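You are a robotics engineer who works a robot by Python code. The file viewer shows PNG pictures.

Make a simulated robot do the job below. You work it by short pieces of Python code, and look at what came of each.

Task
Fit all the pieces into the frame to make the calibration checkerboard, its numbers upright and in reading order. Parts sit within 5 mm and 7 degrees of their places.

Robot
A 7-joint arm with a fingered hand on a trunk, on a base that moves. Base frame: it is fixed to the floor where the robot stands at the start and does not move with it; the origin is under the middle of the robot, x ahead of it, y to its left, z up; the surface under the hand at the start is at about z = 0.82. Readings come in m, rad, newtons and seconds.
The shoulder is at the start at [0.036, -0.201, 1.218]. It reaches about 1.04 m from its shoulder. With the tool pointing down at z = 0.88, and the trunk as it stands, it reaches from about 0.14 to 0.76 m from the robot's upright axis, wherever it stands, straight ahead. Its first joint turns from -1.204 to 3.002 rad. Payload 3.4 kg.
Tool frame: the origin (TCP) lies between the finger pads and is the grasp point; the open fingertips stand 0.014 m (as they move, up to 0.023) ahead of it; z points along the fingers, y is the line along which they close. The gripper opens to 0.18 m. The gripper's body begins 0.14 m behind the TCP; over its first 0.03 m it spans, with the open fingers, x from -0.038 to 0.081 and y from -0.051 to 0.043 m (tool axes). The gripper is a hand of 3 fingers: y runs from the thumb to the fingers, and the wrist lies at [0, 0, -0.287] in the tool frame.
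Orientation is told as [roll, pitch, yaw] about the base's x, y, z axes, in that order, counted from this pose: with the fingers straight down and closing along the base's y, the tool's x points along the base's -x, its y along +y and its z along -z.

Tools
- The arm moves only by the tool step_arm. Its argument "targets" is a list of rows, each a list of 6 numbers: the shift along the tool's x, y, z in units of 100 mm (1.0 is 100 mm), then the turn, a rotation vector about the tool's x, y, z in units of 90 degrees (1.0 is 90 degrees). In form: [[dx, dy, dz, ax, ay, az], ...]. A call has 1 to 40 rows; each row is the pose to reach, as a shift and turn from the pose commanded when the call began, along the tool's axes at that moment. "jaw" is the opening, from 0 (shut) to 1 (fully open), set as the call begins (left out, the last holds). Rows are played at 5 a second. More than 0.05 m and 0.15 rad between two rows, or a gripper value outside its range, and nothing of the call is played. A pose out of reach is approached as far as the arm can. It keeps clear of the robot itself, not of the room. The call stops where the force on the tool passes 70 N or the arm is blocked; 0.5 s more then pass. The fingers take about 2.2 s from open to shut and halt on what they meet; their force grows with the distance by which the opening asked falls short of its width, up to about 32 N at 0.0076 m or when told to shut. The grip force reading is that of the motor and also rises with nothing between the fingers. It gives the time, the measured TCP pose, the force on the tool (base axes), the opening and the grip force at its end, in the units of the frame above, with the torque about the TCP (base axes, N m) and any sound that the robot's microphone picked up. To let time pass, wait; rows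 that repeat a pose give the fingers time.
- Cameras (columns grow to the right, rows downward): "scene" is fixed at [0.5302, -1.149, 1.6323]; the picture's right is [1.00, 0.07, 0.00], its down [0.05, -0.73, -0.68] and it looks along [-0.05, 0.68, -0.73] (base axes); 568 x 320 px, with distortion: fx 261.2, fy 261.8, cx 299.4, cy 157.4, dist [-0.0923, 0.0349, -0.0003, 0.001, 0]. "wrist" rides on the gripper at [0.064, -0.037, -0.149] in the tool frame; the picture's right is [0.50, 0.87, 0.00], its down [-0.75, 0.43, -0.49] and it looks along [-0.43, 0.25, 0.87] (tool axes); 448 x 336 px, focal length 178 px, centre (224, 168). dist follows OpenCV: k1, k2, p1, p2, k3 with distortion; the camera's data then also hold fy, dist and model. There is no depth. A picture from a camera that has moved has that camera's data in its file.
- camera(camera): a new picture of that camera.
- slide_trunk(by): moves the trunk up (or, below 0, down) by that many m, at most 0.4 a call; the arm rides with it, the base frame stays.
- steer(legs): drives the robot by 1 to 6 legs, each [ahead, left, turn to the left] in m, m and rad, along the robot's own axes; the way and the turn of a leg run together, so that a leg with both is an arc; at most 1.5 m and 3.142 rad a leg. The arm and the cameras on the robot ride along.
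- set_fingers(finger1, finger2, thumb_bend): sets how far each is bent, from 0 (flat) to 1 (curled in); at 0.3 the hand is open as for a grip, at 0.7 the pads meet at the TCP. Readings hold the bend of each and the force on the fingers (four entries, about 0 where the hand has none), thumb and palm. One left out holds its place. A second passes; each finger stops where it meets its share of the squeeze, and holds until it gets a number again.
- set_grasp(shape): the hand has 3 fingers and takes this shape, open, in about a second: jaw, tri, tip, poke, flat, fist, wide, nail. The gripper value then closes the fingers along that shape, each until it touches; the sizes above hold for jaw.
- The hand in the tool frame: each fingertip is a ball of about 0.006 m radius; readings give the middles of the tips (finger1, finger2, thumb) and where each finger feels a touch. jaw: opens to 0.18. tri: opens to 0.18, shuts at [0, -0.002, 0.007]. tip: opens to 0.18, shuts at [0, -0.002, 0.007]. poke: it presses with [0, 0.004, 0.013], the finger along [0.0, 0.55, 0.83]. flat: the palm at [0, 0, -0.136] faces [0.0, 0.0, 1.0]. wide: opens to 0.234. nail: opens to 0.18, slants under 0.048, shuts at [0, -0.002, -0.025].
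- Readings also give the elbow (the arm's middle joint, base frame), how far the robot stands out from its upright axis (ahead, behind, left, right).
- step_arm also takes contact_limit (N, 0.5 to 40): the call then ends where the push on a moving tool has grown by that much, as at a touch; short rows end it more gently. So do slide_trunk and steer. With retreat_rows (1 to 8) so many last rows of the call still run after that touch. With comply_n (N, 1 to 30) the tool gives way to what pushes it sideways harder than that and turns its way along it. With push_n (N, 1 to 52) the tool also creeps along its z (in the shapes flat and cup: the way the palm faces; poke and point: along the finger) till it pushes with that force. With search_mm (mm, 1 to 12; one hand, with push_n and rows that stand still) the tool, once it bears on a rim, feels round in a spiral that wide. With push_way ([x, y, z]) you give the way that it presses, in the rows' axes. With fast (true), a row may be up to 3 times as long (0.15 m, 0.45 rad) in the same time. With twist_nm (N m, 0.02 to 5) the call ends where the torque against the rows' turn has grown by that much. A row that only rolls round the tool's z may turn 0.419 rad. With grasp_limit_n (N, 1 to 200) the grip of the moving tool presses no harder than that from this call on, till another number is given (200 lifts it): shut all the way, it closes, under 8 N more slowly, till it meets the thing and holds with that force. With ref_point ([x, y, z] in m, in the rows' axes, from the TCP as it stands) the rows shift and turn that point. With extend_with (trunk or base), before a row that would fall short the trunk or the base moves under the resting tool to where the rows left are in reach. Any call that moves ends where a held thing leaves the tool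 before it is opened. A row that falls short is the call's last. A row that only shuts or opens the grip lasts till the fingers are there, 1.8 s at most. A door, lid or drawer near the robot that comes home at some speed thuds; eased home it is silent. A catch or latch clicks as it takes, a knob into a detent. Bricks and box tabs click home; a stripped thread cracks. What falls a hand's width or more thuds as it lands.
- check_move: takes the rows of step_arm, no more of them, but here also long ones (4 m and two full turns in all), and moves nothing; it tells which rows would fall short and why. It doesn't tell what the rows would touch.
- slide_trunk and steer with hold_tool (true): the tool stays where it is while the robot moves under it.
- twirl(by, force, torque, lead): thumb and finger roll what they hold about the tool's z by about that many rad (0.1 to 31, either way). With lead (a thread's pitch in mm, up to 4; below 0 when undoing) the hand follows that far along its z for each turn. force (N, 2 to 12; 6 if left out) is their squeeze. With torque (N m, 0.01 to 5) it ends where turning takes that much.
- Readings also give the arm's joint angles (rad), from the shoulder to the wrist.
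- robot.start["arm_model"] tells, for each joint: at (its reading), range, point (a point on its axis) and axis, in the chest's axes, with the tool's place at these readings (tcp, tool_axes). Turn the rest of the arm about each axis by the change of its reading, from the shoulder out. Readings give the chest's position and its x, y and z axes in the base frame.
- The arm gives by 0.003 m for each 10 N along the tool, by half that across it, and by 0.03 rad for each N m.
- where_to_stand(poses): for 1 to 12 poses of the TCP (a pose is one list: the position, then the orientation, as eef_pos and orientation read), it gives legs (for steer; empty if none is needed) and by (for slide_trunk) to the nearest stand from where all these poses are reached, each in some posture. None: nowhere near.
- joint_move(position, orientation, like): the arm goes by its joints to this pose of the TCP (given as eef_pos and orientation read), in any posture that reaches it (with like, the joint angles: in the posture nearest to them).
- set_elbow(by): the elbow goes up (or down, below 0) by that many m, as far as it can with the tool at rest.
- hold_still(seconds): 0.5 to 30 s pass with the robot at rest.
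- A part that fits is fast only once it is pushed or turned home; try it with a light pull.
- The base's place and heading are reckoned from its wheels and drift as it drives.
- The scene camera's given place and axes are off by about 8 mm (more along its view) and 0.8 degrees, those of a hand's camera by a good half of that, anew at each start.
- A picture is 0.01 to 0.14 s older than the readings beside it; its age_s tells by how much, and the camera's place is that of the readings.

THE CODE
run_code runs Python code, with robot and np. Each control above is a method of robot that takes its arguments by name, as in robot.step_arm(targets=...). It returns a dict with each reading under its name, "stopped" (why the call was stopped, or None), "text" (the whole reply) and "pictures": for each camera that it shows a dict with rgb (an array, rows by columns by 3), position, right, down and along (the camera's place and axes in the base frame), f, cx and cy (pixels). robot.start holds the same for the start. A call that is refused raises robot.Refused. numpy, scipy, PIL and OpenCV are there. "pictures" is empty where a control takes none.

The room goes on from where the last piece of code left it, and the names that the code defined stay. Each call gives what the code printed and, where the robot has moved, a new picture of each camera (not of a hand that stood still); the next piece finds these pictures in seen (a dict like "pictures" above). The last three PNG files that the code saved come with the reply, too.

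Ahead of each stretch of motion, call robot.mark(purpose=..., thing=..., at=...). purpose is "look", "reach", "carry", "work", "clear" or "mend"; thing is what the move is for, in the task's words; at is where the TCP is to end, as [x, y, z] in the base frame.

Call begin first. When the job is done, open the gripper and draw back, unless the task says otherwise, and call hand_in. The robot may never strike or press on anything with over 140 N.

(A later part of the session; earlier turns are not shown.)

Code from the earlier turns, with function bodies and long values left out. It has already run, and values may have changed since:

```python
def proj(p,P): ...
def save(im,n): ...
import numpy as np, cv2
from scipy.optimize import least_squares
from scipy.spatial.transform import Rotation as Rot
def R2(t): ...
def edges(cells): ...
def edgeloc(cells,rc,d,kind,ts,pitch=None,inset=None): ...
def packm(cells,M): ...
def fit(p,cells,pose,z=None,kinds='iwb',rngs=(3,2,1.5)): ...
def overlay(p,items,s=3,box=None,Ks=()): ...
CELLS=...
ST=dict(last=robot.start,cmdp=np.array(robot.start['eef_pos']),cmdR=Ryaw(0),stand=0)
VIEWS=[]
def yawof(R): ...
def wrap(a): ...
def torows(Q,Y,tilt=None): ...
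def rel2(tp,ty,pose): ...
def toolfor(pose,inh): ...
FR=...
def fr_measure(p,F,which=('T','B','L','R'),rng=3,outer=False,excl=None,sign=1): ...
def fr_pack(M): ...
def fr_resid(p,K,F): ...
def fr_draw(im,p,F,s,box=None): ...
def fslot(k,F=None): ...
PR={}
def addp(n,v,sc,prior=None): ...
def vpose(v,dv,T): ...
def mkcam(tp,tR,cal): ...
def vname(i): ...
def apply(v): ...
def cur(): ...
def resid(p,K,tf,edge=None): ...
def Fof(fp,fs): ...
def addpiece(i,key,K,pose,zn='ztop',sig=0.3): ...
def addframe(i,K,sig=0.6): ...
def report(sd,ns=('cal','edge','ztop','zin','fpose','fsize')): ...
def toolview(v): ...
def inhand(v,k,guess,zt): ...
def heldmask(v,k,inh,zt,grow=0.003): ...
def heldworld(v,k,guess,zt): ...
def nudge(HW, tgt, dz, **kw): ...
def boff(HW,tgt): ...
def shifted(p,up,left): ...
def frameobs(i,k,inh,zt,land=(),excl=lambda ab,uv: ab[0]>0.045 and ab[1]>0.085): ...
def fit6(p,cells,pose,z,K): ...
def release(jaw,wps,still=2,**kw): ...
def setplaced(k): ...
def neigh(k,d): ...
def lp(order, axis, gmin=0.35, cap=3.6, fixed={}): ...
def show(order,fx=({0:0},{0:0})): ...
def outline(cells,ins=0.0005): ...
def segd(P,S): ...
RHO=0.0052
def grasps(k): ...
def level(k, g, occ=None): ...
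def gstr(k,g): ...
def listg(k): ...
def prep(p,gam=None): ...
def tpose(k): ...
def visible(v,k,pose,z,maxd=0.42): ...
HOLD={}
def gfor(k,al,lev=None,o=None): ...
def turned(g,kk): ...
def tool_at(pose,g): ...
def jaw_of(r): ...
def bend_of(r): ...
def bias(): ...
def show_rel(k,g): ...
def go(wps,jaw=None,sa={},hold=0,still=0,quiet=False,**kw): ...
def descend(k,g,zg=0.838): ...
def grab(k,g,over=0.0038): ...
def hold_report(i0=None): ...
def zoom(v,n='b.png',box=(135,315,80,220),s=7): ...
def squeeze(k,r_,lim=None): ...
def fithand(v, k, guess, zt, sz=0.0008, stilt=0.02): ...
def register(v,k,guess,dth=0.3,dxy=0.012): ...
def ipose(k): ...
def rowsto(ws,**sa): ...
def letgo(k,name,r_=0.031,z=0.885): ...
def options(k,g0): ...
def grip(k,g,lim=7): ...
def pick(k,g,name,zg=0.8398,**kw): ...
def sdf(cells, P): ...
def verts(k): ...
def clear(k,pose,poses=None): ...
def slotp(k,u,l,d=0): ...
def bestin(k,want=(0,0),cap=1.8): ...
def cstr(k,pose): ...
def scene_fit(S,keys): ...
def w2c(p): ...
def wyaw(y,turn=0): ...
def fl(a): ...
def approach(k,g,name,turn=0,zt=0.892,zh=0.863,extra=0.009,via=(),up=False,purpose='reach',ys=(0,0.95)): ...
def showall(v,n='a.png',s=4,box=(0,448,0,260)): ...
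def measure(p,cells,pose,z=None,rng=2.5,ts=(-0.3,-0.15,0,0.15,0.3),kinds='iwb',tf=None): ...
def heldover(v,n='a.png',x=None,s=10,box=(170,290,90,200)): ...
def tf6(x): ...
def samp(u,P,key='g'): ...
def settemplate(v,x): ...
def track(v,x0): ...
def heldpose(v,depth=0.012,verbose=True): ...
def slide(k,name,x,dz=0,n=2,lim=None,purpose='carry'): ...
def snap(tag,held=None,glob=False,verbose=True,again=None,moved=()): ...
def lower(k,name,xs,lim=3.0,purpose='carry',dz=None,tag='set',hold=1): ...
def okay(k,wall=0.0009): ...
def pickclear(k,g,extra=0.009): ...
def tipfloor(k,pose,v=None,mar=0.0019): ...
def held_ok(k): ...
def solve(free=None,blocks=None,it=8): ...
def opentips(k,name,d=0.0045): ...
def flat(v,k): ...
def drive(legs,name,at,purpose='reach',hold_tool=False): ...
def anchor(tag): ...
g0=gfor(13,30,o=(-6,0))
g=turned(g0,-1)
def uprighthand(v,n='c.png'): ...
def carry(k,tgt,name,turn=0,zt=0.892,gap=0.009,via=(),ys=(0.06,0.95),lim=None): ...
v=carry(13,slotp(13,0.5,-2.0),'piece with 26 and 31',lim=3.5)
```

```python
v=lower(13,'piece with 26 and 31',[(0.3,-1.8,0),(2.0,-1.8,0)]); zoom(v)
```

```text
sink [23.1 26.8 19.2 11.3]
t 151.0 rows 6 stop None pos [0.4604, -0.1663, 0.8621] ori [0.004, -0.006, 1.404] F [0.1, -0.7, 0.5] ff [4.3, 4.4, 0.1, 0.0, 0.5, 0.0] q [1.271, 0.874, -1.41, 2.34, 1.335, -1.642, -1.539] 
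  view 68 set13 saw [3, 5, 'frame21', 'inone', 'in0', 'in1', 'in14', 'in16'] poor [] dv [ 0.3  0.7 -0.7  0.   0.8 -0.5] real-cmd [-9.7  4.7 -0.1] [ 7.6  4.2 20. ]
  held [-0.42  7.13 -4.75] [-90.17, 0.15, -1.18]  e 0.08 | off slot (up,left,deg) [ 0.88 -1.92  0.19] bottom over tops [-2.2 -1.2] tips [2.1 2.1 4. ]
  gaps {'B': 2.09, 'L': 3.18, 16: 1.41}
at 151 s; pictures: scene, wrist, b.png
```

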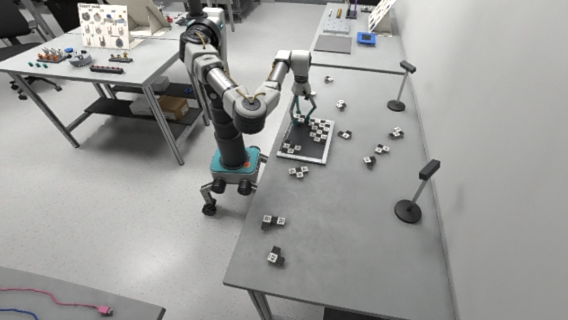

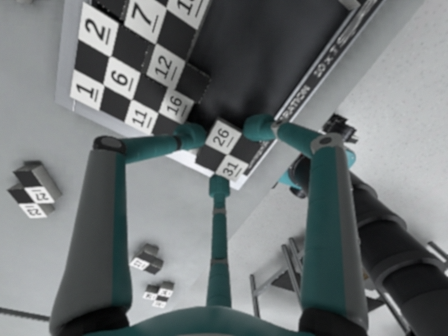

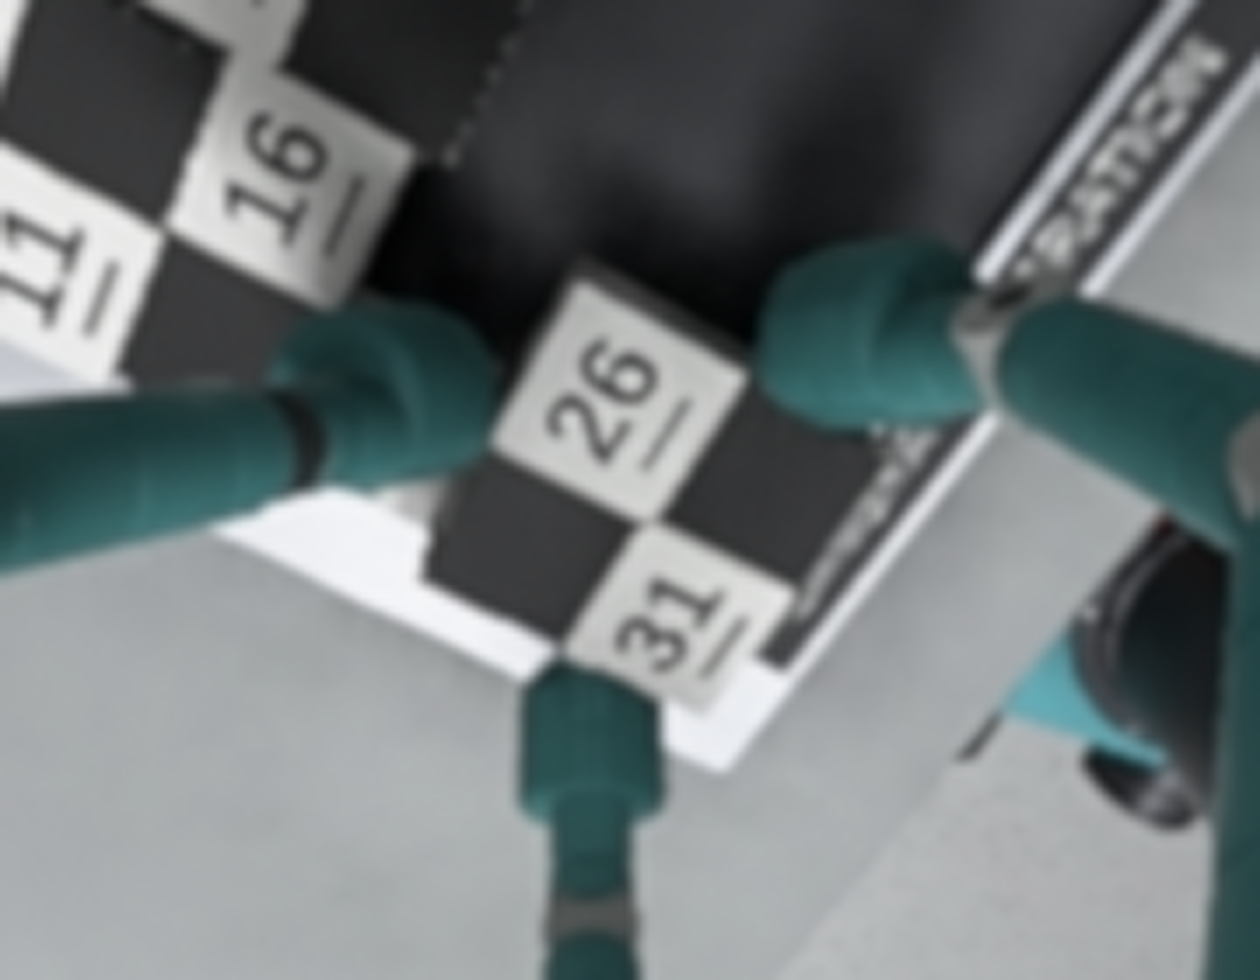

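```python
v=slide(13,'piece with 26 and 31',(1.2,-1.9,0.1),-0.0023,n=2,lim=3)
if okay(13,0.0017): v=opentips(13,'piece with 26 and 31'); print(flat(v,13))
zoom(v)
```

```text
t 151.9 rows 2 stop None pos [0.4599, -0.1672, 0.8597] ori [0.002, -0.006, 1.404] F [0.0, 0.8, 0.9] ff [4.3, 4.3, 0.0, 0.0, 0.5, 0.1] q [1.265, 0.876, -1.412, 2.339, 1.328, -1.639, -1.543] 
  view 69 slide13 saw [3, 5, 'frame21', 'inone', 'in0', 'in1', 'in14', 'in16'] poor [] dv [ 0.6  0.7  0.4  0.5  1.5 -1. ] real-cmd [-9.7  3.8 -0.2] [ 7.6  3.2 21.5]
  held [-0.52  6.89 -4.78] [-90.26, 0.0, 0.12]  e 0.08 | off slot (up,left,deg) [ 1.37 -2.88  0.1 ] bottom over tops [-4.5 -3.8] tips [-0.3 -0.3  1.2]
  gaps {'B': 2.61, 'L': 4.19, 16: 0.86}
t 153.5 opened [32.3 32.3 23.3] [38.1 36.6 29. ] [0.0, 0.1, 0.0, 0.0, 1.0, 0.0] [None, None, [-0.0024, -0.0307, 0.0139]] 
  view 70 after13 saw [3, 5, 'frame20', 'inone', 'in0', 'in1', 'in14', 'in16'] poor [('in13', 0.43)] dv [ 0.6  0.7  0.4  0.5  1.4 -1. ] real-cmd [-9.8  3.9 -0.7] [ 7.7  2.8 21.6]
  before [ 1.37 -2.88  0.1 ] after not measured {'B': 1.29, 'L': 1.35, 16: 2.21}
flat 13: dz 3.0 tilt [8.9 1.8] e 0.45/0.06 n 40
at 154 s; pictures: scene, wrist, b.png
```

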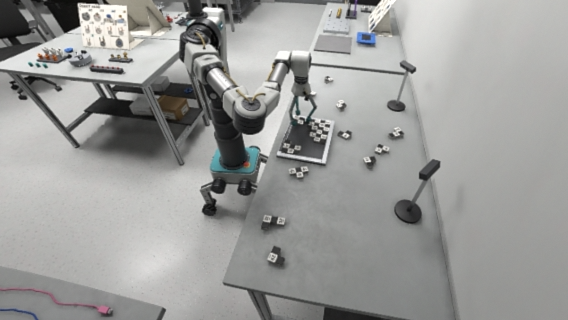

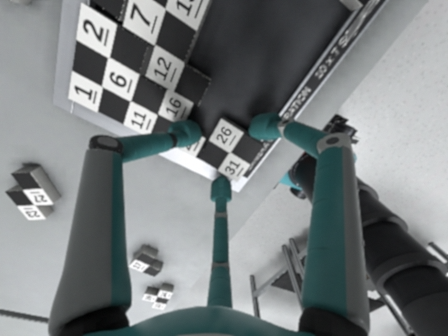

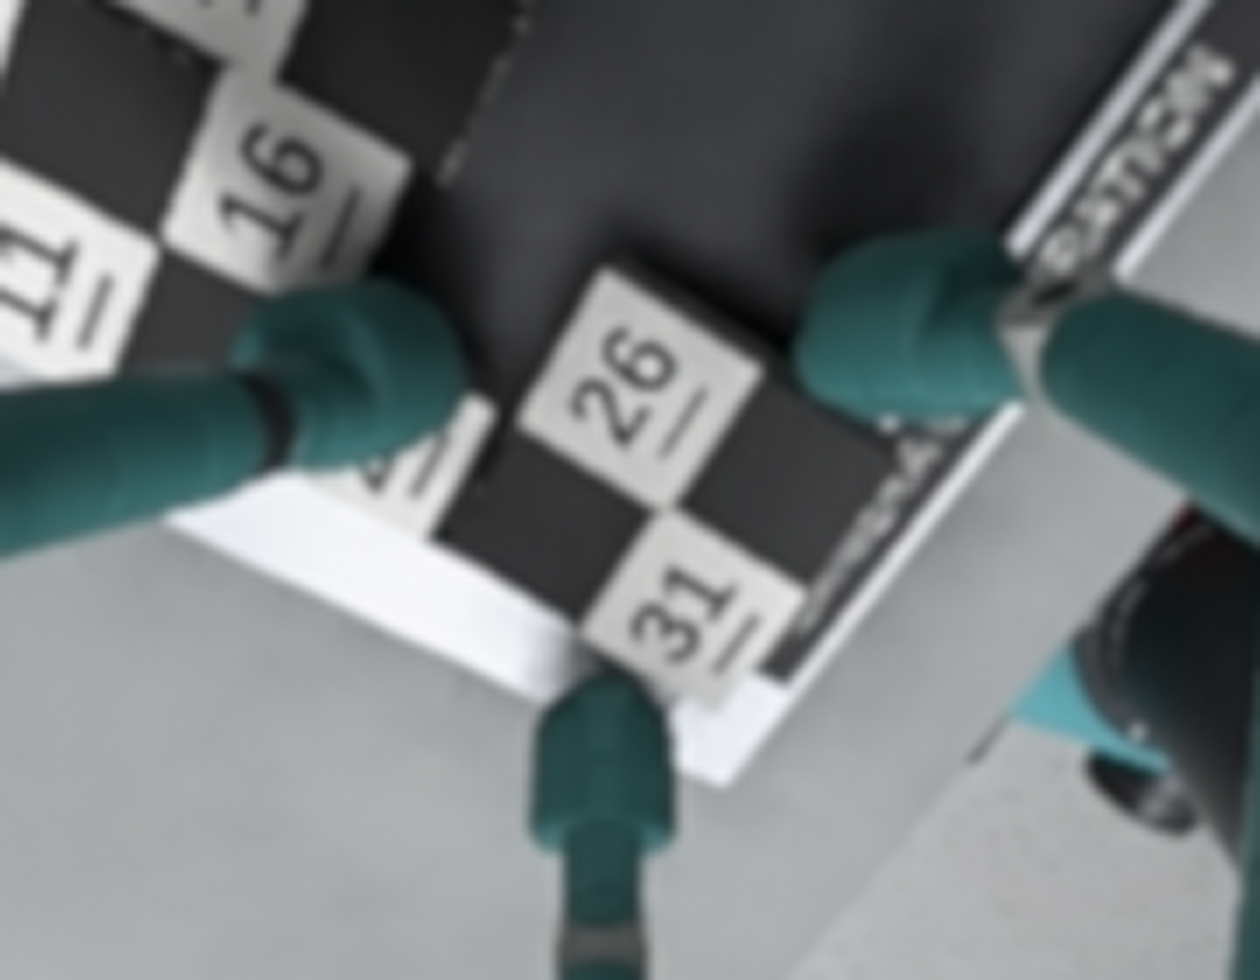

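```python
def pose6(v,k,x0):
    x=np.array(x0,float)
    for rng in (3,2,1.5):
        M=measure(v,CELLS[k],None,None,rng,ts=(-0.36,-0.24,-0.12,0,0.12,0.24,0.36),kinds='iw',tf=tf6(x)); K=packm(CELLS[k],M)
        s=least_squares(lambda x:resid(v,K,tf6(x)),x,loss='soft_l1',f_scale=0.2,x_scale=[1e-3,1e-3,0.03,1e-3,0.03,0.03]); x=s.x
    return x,float(np.sqrt(np.mean(s.fun**2))),len(K['uv'])
ps,K,e=fit(v,CELLS[13],fslot(13),PR['zin'][0]); x,e6=fit6(v,CELLS[13],ps,PR['zin'][0],K); x,e6,n=pose6(v,13,x); print(x,e6,n)
R=Rot.from_euler('zyx',[x[2],x[4],x[5]]).as_matrix()
def tob(P): return np.round(np.r_[R2(FR['pose'][2]).T@(P[:2]-fslot(13)[:2]),P[2]-0.8]*1000,1)
for a,b in ((1,1),(1,-1),(-1,-1),(-1,1)):
    P=tf6(x)(np.array([[a,b]])*0.0245)[0]; print('top',tob(P),'bottom',tob(P-R[:,2]*0.015))
print('bottom wall at',-(FR['H']/2-0.0625)*1000,'P16 side at',25.5+boff(ipose(16),fslot(16))[0],boff(ipose(16),fslot(16)))
for t in v['tips']: print(tob(v['P']+v['R']@t))
print(tob(v['P']))
```

```text
[ 0.44685681 -0.16031207 -0.16377866  0.84743544  0.16128216  0.01820054] 0.04988406515841613 50
top [22.6 21.3 43.3] bottom [20.2 21.2 28.5]
top [ 22.5 -27.7  43.7] bottom [ 20.1 -27.8  28.9]
top [-25.9 -27.5  51.6] bottom [-28.3 -27.7  36.8]
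top [-25.8  21.5  51.2] bottom [-28.2  21.3  36.4]
bottom wall at -25.78726306092359 P16 side at 26.87 [ 1.37 -2.63  0.46]
[-10.5 -35.5  50.6]
[-9.8 29.4 52.7]
[37.3 -2.3 51.5]
[ 8.3 -2.4 58.9]
at 154 s; pictures: none, as the robot has not moved
```

```python
def bvec(u,l): return R2(FR['pose'][2]-PR['T%d'%ST['stand']][2])@np.array([u,l])*1e-3
c=ST['cmdp'].copy(); d=bvec(-7,-0.8)
robot.mark(purpose='mend',thing='piece with 26 and 31',at=fl([c[0]+d[0],c[1]+d[1],0.863]))
r=go([(c[0],c[1],c[2]+0.009),(c[0]+d[0],c[1]+d[1],c[2]+0.010,0)],vmax=0.008,blend=0.004)
c=ST['cmdp'].copy()
r=go([(c[0],c[1],c[2]-0.0085,0)],jaw=jaw_of(0.0175),still=2,vmax=0.0016,sa=dict(contact_limit=2.5)); print(r.get('touch'),r['fingertips'])
v=snap('press13'); zoom(v); x2,e6,n=pose6(v,13,x); print(tob(x2[[0,1,3]]),np.degrees(x2[4:]),e6,n,tob(v['P']))
```

```text
t 154.5 rows 3 stop None pos [0.4548, -0.1666, 0.8694] ori [0.002, -0.006, 1.404] F [0.8, 0.2, 0.5] ff [0.1, 0.1, 0.0, 0.1, 0.0, 0.0] q [1.278, 0.883, -1.4, 2.363, 1.349, -1.653, -1.525] 
t 157.3 rows 10 stop stopped in row 9: the force on the tool changed by as much as was aske pos [0.4549, -0.1673, 0.8648] ori [0.004, -0.006, 1.404] F [0.8, 0.7, 1.2] ff [0.2, 0.3, 0.1, 0.0, 0.1, 0.0] q [1.269, 0.883, -1.405, 2.363, 1.339, -1.648, -1.527] 
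[[0.0125, 0.0118, 0.0152], [-0.0123, 0.0121, 0.0152], None] [[0.0152, 0.0084, 0.0068], [-0.015, 0.0086, 0.0071], [-0.0001, -0.0166, 0.0071]]
  view 71 press13 saw [3, 5, 'frame25', 'inone', 'in0', 'in1', 'in14', 'in16'] poor [] dv [-0.3  0.7 -0.1  0.3  0.5 -0.1] real-cmd [-9.7  3.8 -0.2] [ 7.6  4.  21.5]
[-1.8 -2.9 47. ] [10.18317489  1.65561627] 0.05200647984612828 26 [ 1.4 -3.2 64.6]
at 157 s; pictures: scene, wrist, b.png
```

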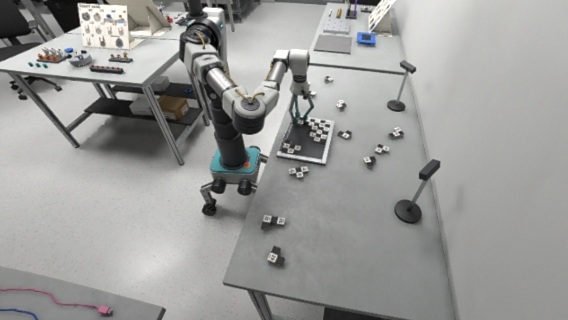

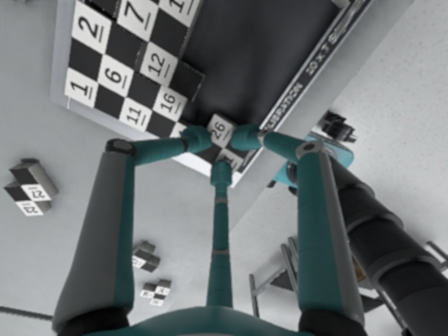

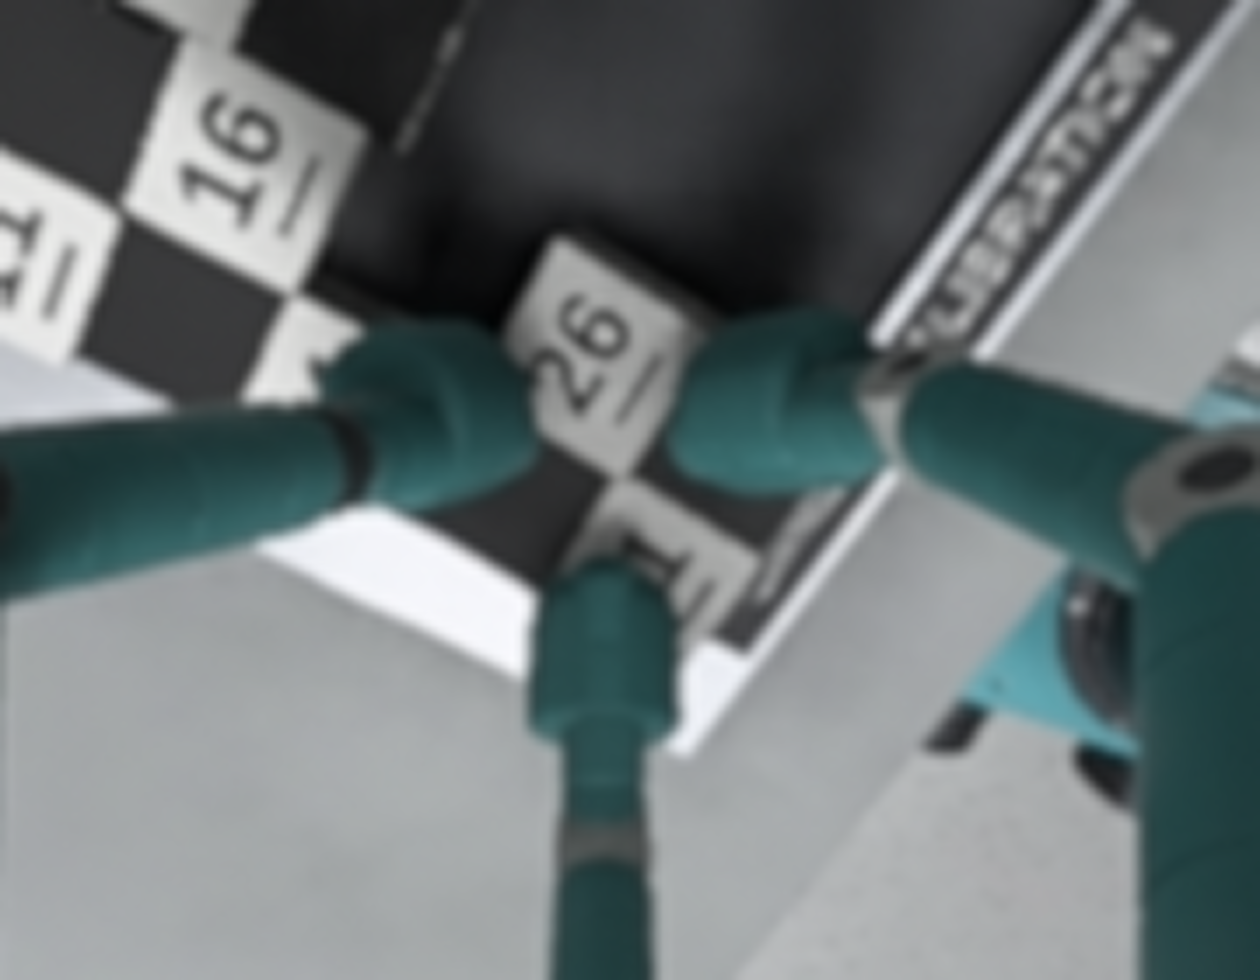

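```python
c=ST['cmdp'].copy(); d=bvec(6,0)
robot.mark(purpose='mend',thing='piece with 26 and 31',at=fl([c[0]+d[0],c[1]+d[1],c[2]-0.001]))
r=go([(c[0],c[1],c[2]-0.0011),(c[0]+d[0],c[1]+d[1],c[2]-0.0013,0)],vmax=0.0016,blend=0.0008,sa=dict(contact_limit=9)); print(r.get('touch'),r['fingertips'],r['text'][-200:])
v=snap('drag13'); zoom(v); print(flat(v,13),tob(v['P']))
```

```text
t 159.0 rows 7 stop None pos [0.46, -0.1667, 0.8649] ori [0.004, -0.006, 1.404] F [-0.5, -0.3, 0.3] ff [0.1, 0.1, 0.1, 0.0, 0.1, 0.1] q [1.269, 0.88, -1.405, 2.346, 1.339, -1.646, -1.541] 
None [[0.0152, 0.0084, 0.0063], [-0.015, 0.0086, 0.0071], [-0.0001, -0.0166, 0.0071]] : [0.0239, -0.0255, -0.002]
stands out: [0.508, 0.265, 0.251, 0.555]
chest position: [0.042, -0.0302, 1.2218]
chest axes: [[0.9986, -0.0027, -0.0527], [0.0029, 1.0, 0.0042], [0.0527, -0.0043, 0.9986]]
  view 72 drag13 saw [3, 5, 'frame25', 'inone', 'in0', 'in1', 'in14', 'in16'] poor [] dv [ 0.4 -0.4 -1.2  0.   0.8 -0.7] real-cmd [-10.1   4.    0.1] [ 7.4  4.  21.4]
flat 13: dz -3.1 tilt [-3.5  2.3] e 0.27/0.09 n 23 [ 7.  -3.1 63.6]
at 159 s; pictures: scene, wrist, b.png
```

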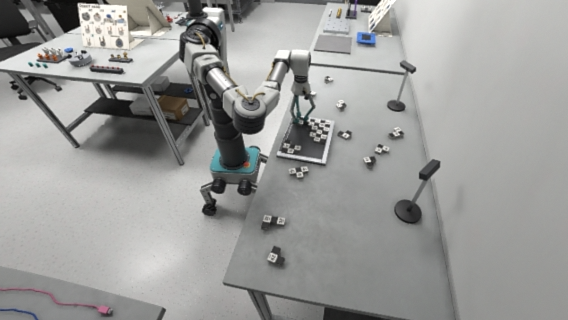

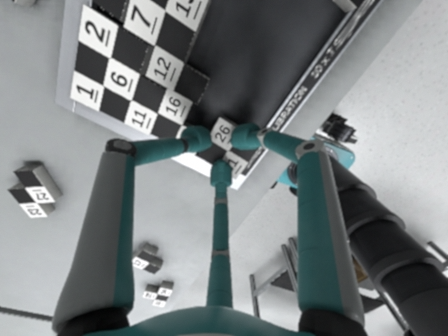

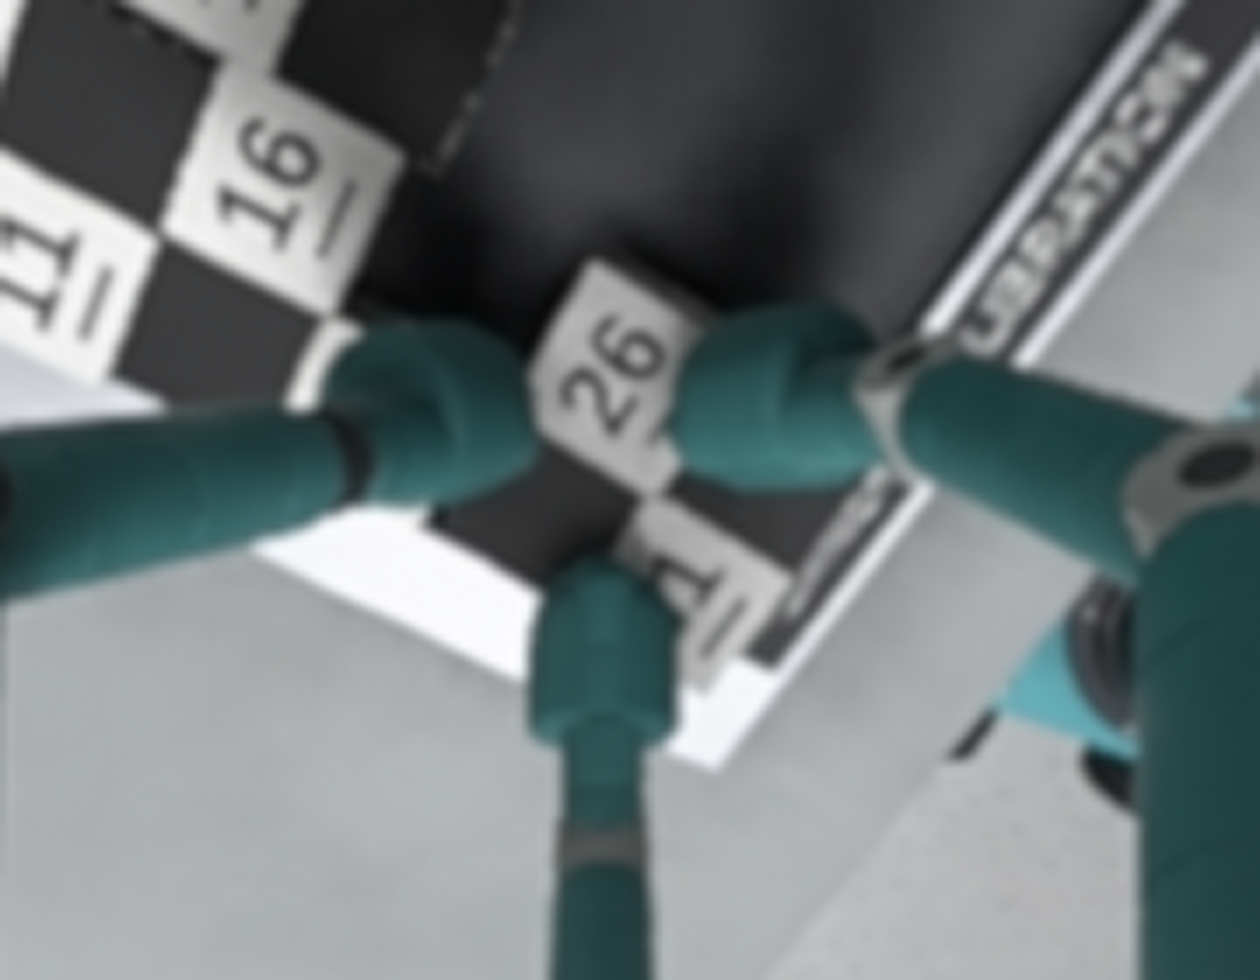

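```python
for x0 in (x,np.r_[slotp(13,-1,-3),PR['zin'][0],0,0]):
    x2,e6,n=pose6(v,13,x0); print(tob(x2[[0,1,3]]),np.degrees(x2[4:]),e6,n)
im=overlay(v,[],10); 
for xx,col in ((x,(255,0,0)),(x2,(0,255,0))):
    for rc,d,kind in edges(CELLS[13]):
        ab,_=edgeloc(CELLS[13],rc,d,kind,np.array([-0.5,0.5]),inset=0.0005); uv=((proj(v,tf6(xx)(ab))+0.5)*10).astype(int); cv2.line(im,tuple(map(int,uv[0])),tuple(map(int,uv[1])),col,1,cv2.LINE_AA)
save(im[1000:2000,1700:2800],'a.png')
```

```text
[-1.7 -3.  47.2] [9.80542859 1.14315094] 0.0526267726844768 26
[-1.7 -3.  47.2] [9.80689635 1.14673441] 0.05262716349648147 26
at 159 s; pictures: a.png
```

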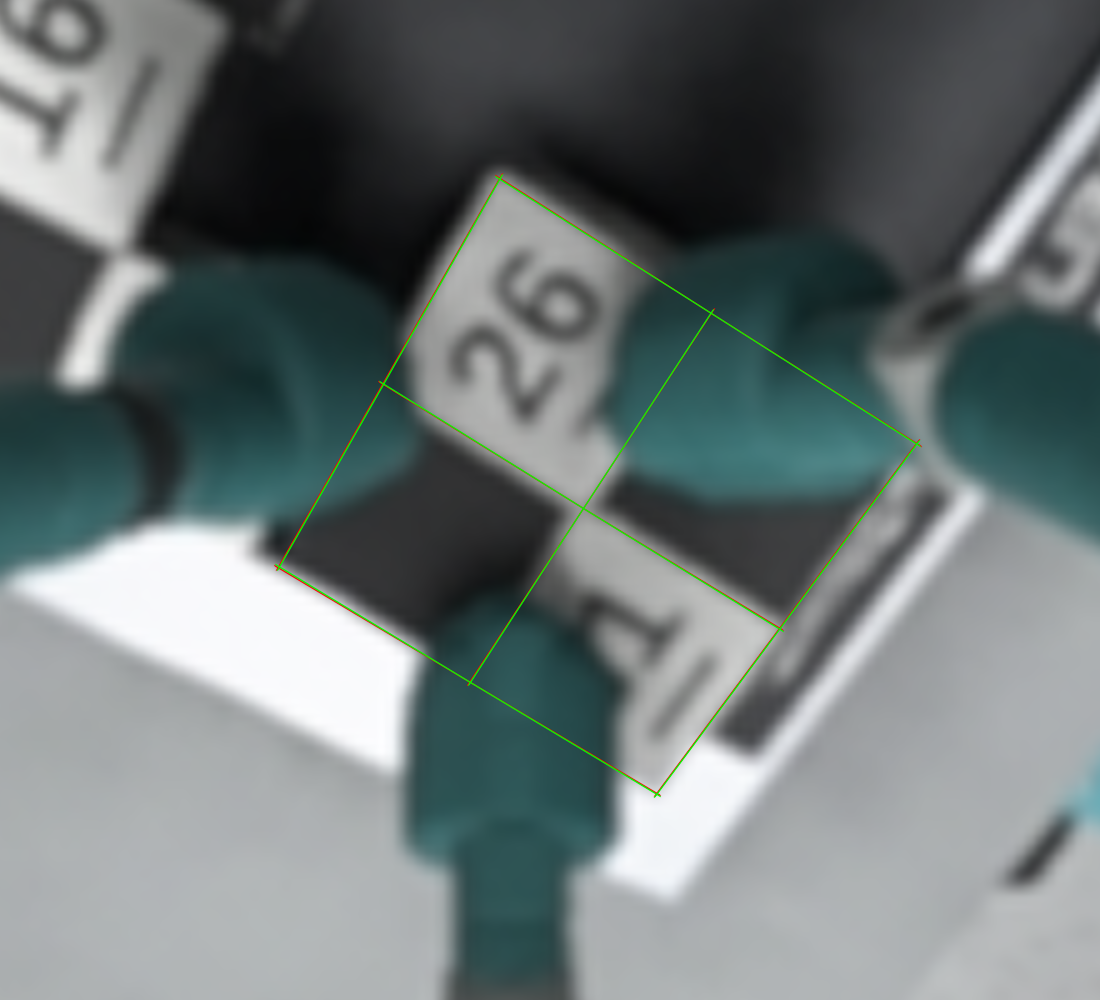

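```python
c=ST['cmdp'].copy(); d=bvec(4.5,0)
Q=np.array([c+[0,0,-0.0008]]*3+[c+np.r_[d*t,-0.0008] for t in (0.2,0.4,0.6,0.8,1.0)]); rows,R=torows(Q,np.full(len(Q),yawof(ST['cmdR'])))
robot.mark(purpose='mend',thing='piece with 26 and 31',at=fl(Q[-1]))
z0=ST['last']['eef_pos'][2]
r=robot.step_arm(targets=rows,push_n=3); ST['last']=r; ST['cmdp']=np.r_[Q[-1,:2],c[2]+r['eef_pos'][2]-z0]; print(r['text'])
v=snap('drag13b'); zoom(v); x2,e6,n=pose6(v,13,x); print(tob(x2[[0,1,3]]),np.degrees(x2[4:]),e6,n,tob(v['P']))
```

```text
time_s: 161.2
eef_pos: [0.4647, -0.1679, 0.8628]
orientation: [0.004, -0.006, 1.404]
ft_force: [-0.5, -0.8, 1.5]
moment: [0.01, 0.04, -0.02]
opening: 0.0231
grip_force: 0.0
shape: jaw
bend: [0.65, 0.65, 0.65]
finger forces: [1.3, 0.0, 0.1, 0.0, 0.0, 0.1]
fingertips: [[0.0149, 0.0092, 0.0072], [-0.0143, 0.0081, 0.0066], [-0.0001, -0.0166, 0.0071]]
touch: [[0.0128, 0.0118, 0.0141], -, -]
joint angles: [1.269, 0.876, -1.403, 2.332, 1.339, -1.644, -1.552]
elbow: [0.3164, -0.501, 1.1307]
joints allow a turn about the tool's z of: [4.538, -1.396]
trunk travel left (down, up): [-0.328, 0.214]
robot x, y, heading: [0.0239, -0.0255, -0.002]
stands out: [0.512, 0.265, 0.251, 0.554]
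chest position: [0.0419, -0.0301, 1.2218]
chest axes: [[0.9986, -0.0027, -0.0526], [0.0029, 1.0, 0.0041], [0.0526, -0.0043, 0.9986]]
  view 73 drag13b saw [3, 5, 'frame25', 'inone', 'in0', 'in1', 'in6', 'in14', 'in16'] poor [('in13', 0.3)] dv [-0.5  0.3  0.3  0.4  0.7  0.1] real-cmd [-10.3   4.1   1.2] [ 7.6  4.4 21.5]
[-1.8 -2.7 46.3] [10.46817893  2.99085665] 0.048386960885581 27 [11.2 -3.1 62.6]
at 161 s; pictures: scene, wrist, b.png
```

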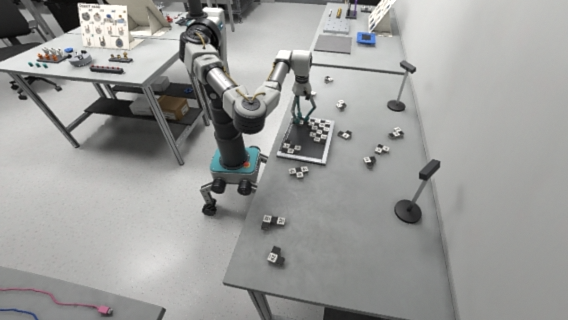

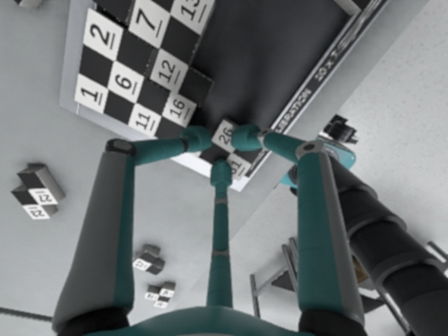

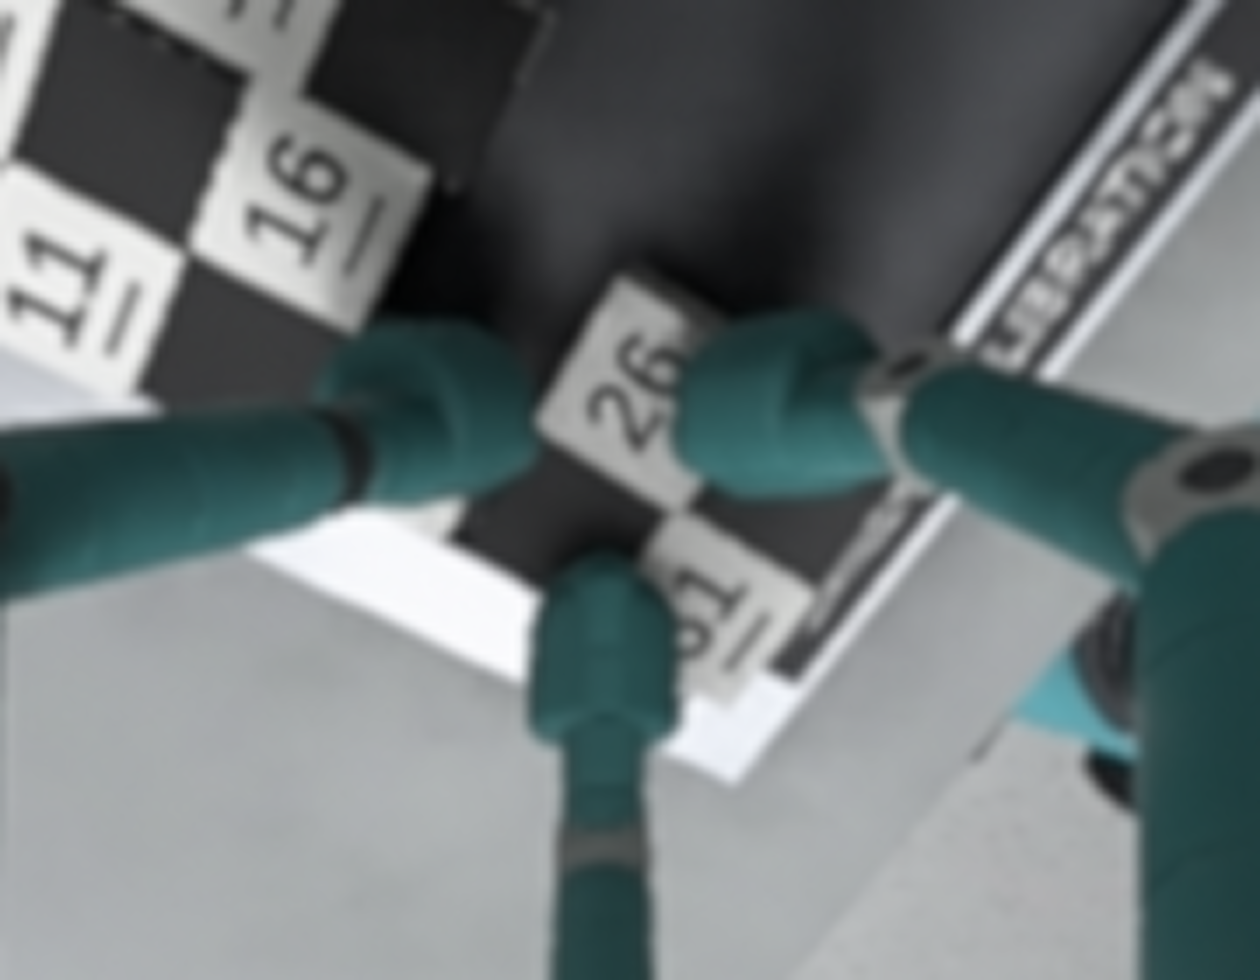

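```python
base=fslot(13); tw=shifted(base,2.5,-3); c=ST['cmdp'].copy(); x_,y_=w2c(tw[:2]); zc=0.8532+bias()[2]
dy=wyaw(base[2]+np.radians(30)); print(np.degrees(dy))
robot.mark(purpose='mend',thing='piece with 26 and 31',at=fl([x_,y_,0.853]))
r=go([(c[0],c[1],c[2]+0.012),(x_,y_,c[2]+0.012,dy)],jaw=jaw_of(0.042),vmax=0.01,blend=0.002,yawspan=(0.25,1))
v=snap('turn13'); print([tob(v['P']+v['R']@t) for t in v['tips']])
```

```text
-60.36006836438905
t 165.1 rows 13 stop None pos [0.4556, -0.1659, 0.8736] ori [0.007, -0.002, 0.349] F [0.3, -0.2, 0.4] ff [0.0, 0.0, 0.1, 0.0, 0.0, 0.1] q [1.218, 0.873, -1.319, 2.365, 1.346, -1.703, -0.478] 
  view 74 turn13 saw [3, 5, 'frame28', 'inone', 'in6', 'in14', 'in12', 'in16'] poor [('in13', 0.35)] dv [ 0.6 -0.2  0.2 -1.1  0.5 -2.3] real-cmd [-9.5  3.9  0.8] [ 7.2 -0.  18.3]
[array([-39.1,  -3.7,  68. ]), array([25.2, 33.7, 67. ]), array([ 23.8, -39.5,  67.4])]
at 165 s; pictures: scene, wrist
```

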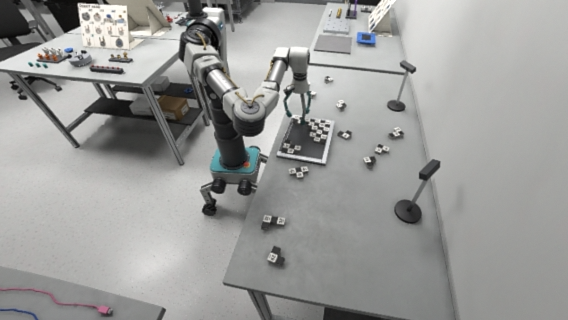

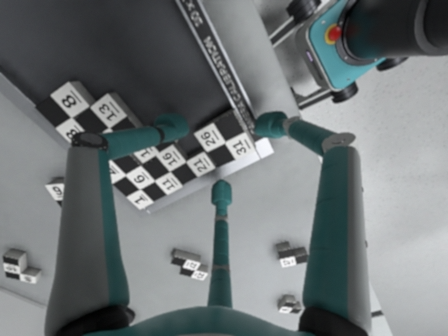

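```python
v=VIEWS[-1]; showall(v)
print(ST['last']['fingertips'],ST['last']['eef_pos'],v['P'],v['cmdp'])
```

```text
[[0.0372, 0.0204, 0.0062], [-0.0372, 0.0209, 0.0074], [0.0004, -0.0419, 0.0065]] [0.4556, -0.1659, 0.8736] [ 0.45177658 -0.16097379  0.87415632] [ 0.46130121 -0.16486985  0.87339996]
at 165 s; pictures: a.png
```

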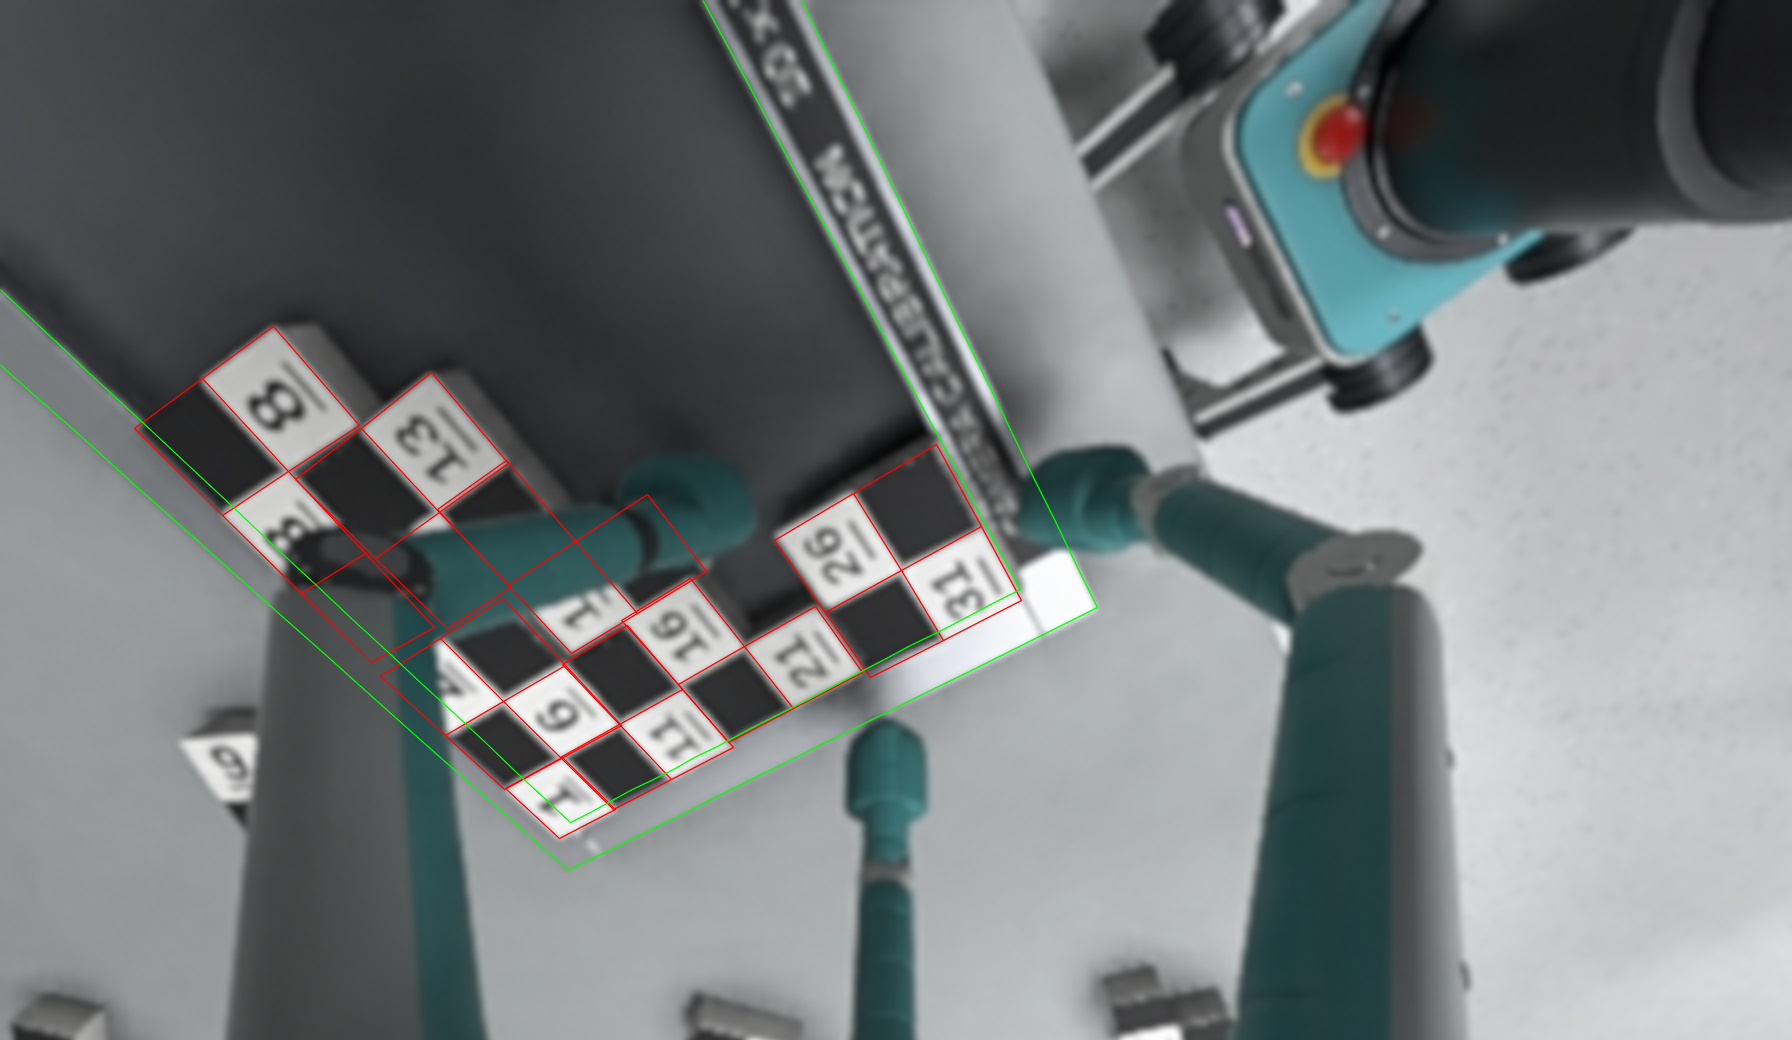

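```python
print(RHO)
c=ST['cmdp'].copy(); d=bvec(9.6,0)
robot.mark(purpose='mend',thing='piece 26/31',at=fl([c[0]+d[0],c[1]+d[1],zc]))
r=go([(c[0],c[1],zc),(c[0]+d[0],c[1]+d[1],zc,0)],vmax=0.006,blend=0.004,sa=dict(contact_limit=4),hold=1)
v=snap('push13')
print([tob(v['P']+v['R']@t) for t in v['tips']])
showall(v)
x2,e,n=pose6(v,13,x); print(x2,e,n, np.degrees(x2[4:]), boff(x2[:3],fslot(13)))
print(flat(v,13))
```

```text
0.0052
t 167.5 rows 9 stop None pos [0.466, -0.1679, 0.8523] ori [0.007, -0.001, 0.351] F [-0.4, 0.4, 0.1] ff [0.1, 0.1, 0.0, 0.0, 0.0, 0.0] q [1.197, 0.867, -1.361, 2.321, 1.292, -1.663, -0.513] 
  view 75 push13 saw [5, 'frame20', 'in6', 'in14', 'in12', 'in16', 'in13'] poor [(3, 0.1, np.float64(0.11))] dv [-0.4  0.1  0.3  0.   0.5 -1.8] real-cmd [-9.4  4.1  0.5] [ 8.2  0.6 20.7]
   now 13 [ 2.05 -1.83  0.76]
[array([-29.4,  -3.7,  46.3]), array([34.8, 33.9, 45.3]), array([ 33.6, -39.3,  45.6])]
[ 0.44884497 -0.16000749 -0.03496226  0.84532659  0.48597207  0.19508801] 0.3548757962325019 39 [27.84414882 11.17771986] [ 0.27 -2.49  7.16]
flat 13: dz -0.6 tilt [-1.6  0.2] e 0.08/0.05 n 42
at 167 s; pictures: scene, wrist, a.png
```

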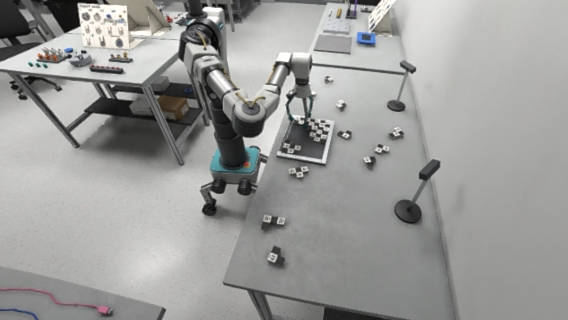

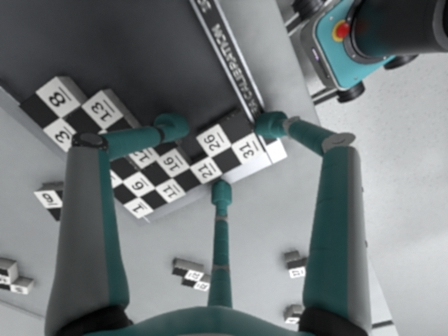

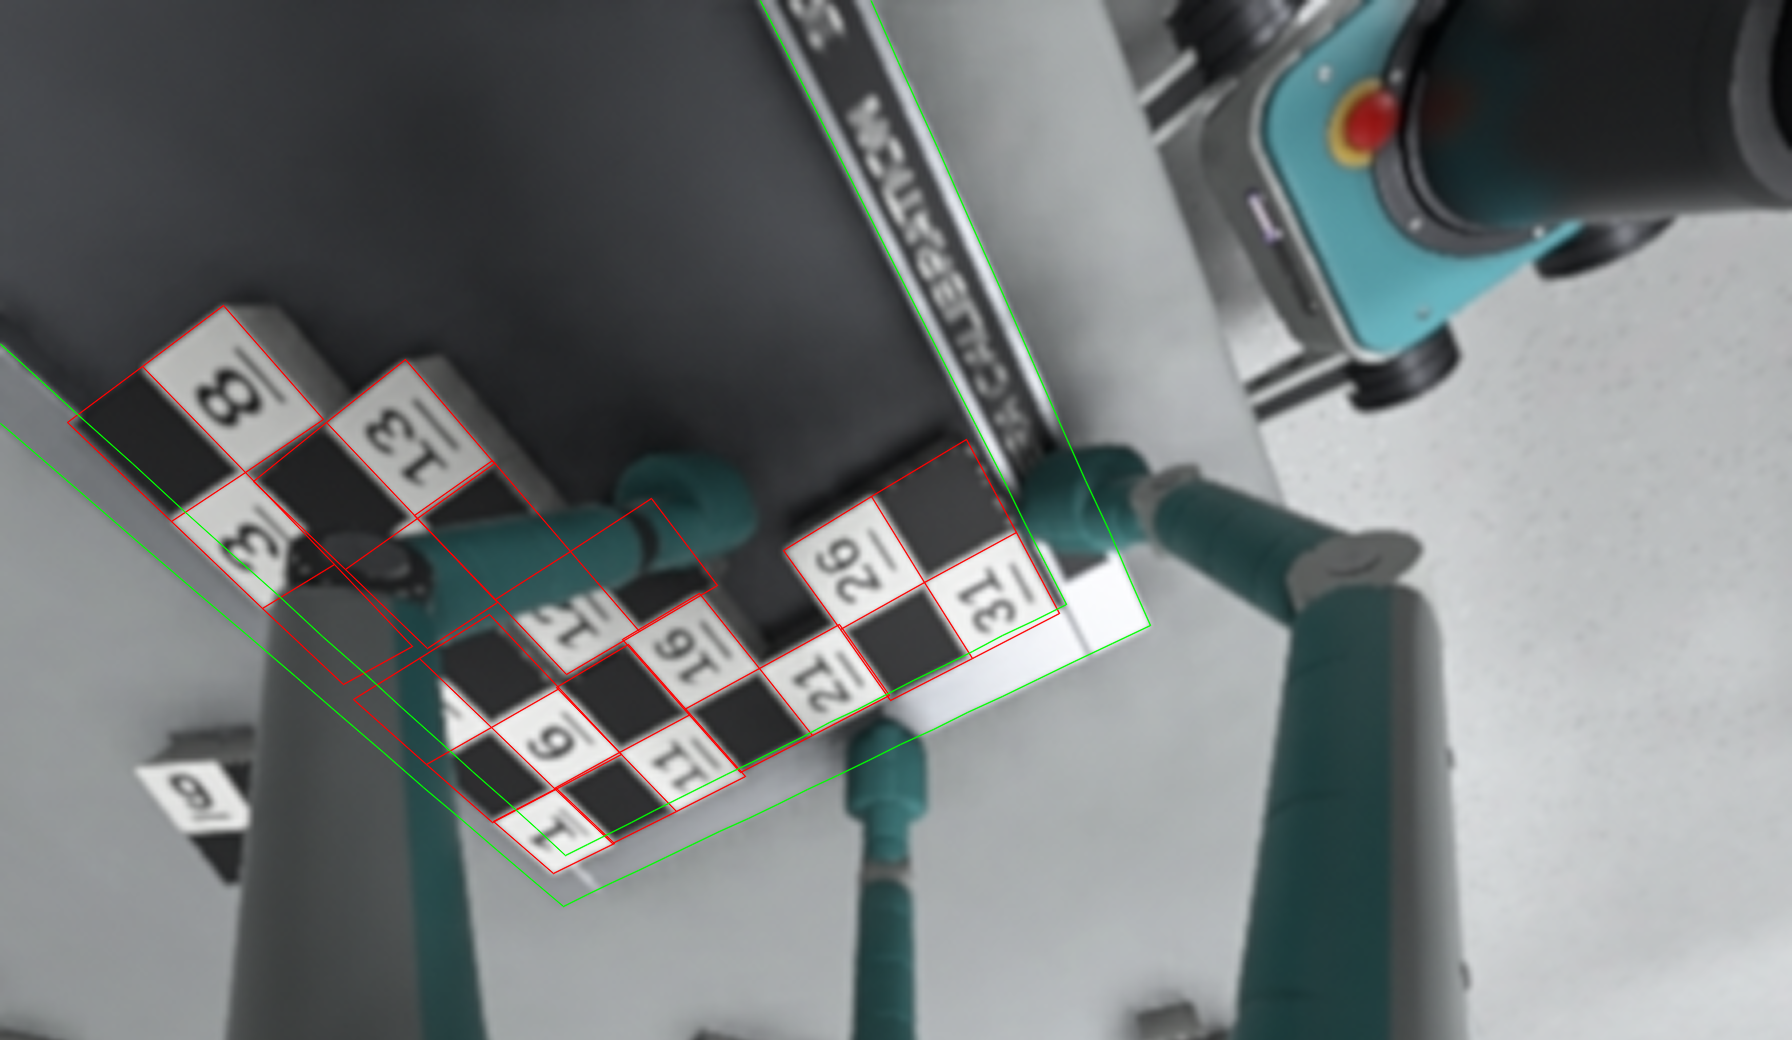

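```python
c=ST['cmdp'].copy(); d=bvec(-2.2,6.0); e_=bvec(-4.8,11)
robot.mark(purpose='mend',thing='piece 26/31',at=fl([c[0]+e_[0],c[1]+e_[1],c[2]-0.001]))
r=go([(c[0]+d[0],c[1]+d[1],c[2]-0.001,0)],vmax=0.004,nmin=3)
v=snap('push13b')
T=[tob(v['P']+v['R']@t) for t in v['tips']]; print(T, boff(ipose(13),fslot(13)))
zoom(v)
```

```text
t 168.5 rows 3 stop None pos [0.4646, -0.1624, 0.8524] ori [0.007, -0.001, 0.351] F [0.3, 0.3, -0.5] ff [0.0, 0.0, 0.0, 0.1, 0.1, 0.1] q [1.196, 0.852, -1.363, 2.323, 1.288, -1.669, -0.497] 
  view 76 push13b saw [3, 5, 'frame19', 'in6', 'in14', 'in12', 'in16', 'in13'] poor [] dv [ 0.4  0.5 -0.4 -0.7 -0.2 -1.2] real-cmd [-9.8  3.9  0.8] [ 7.   0.5 19.8]
[array([-31.9,   2. ,  45.6]), array([32.3, 39.6, 44.6]), array([ 31. , -33.6,  45. ])] [ 2.02 -1.84  0.79]
at 168 s; pictures: scene, wrist, b.png
```

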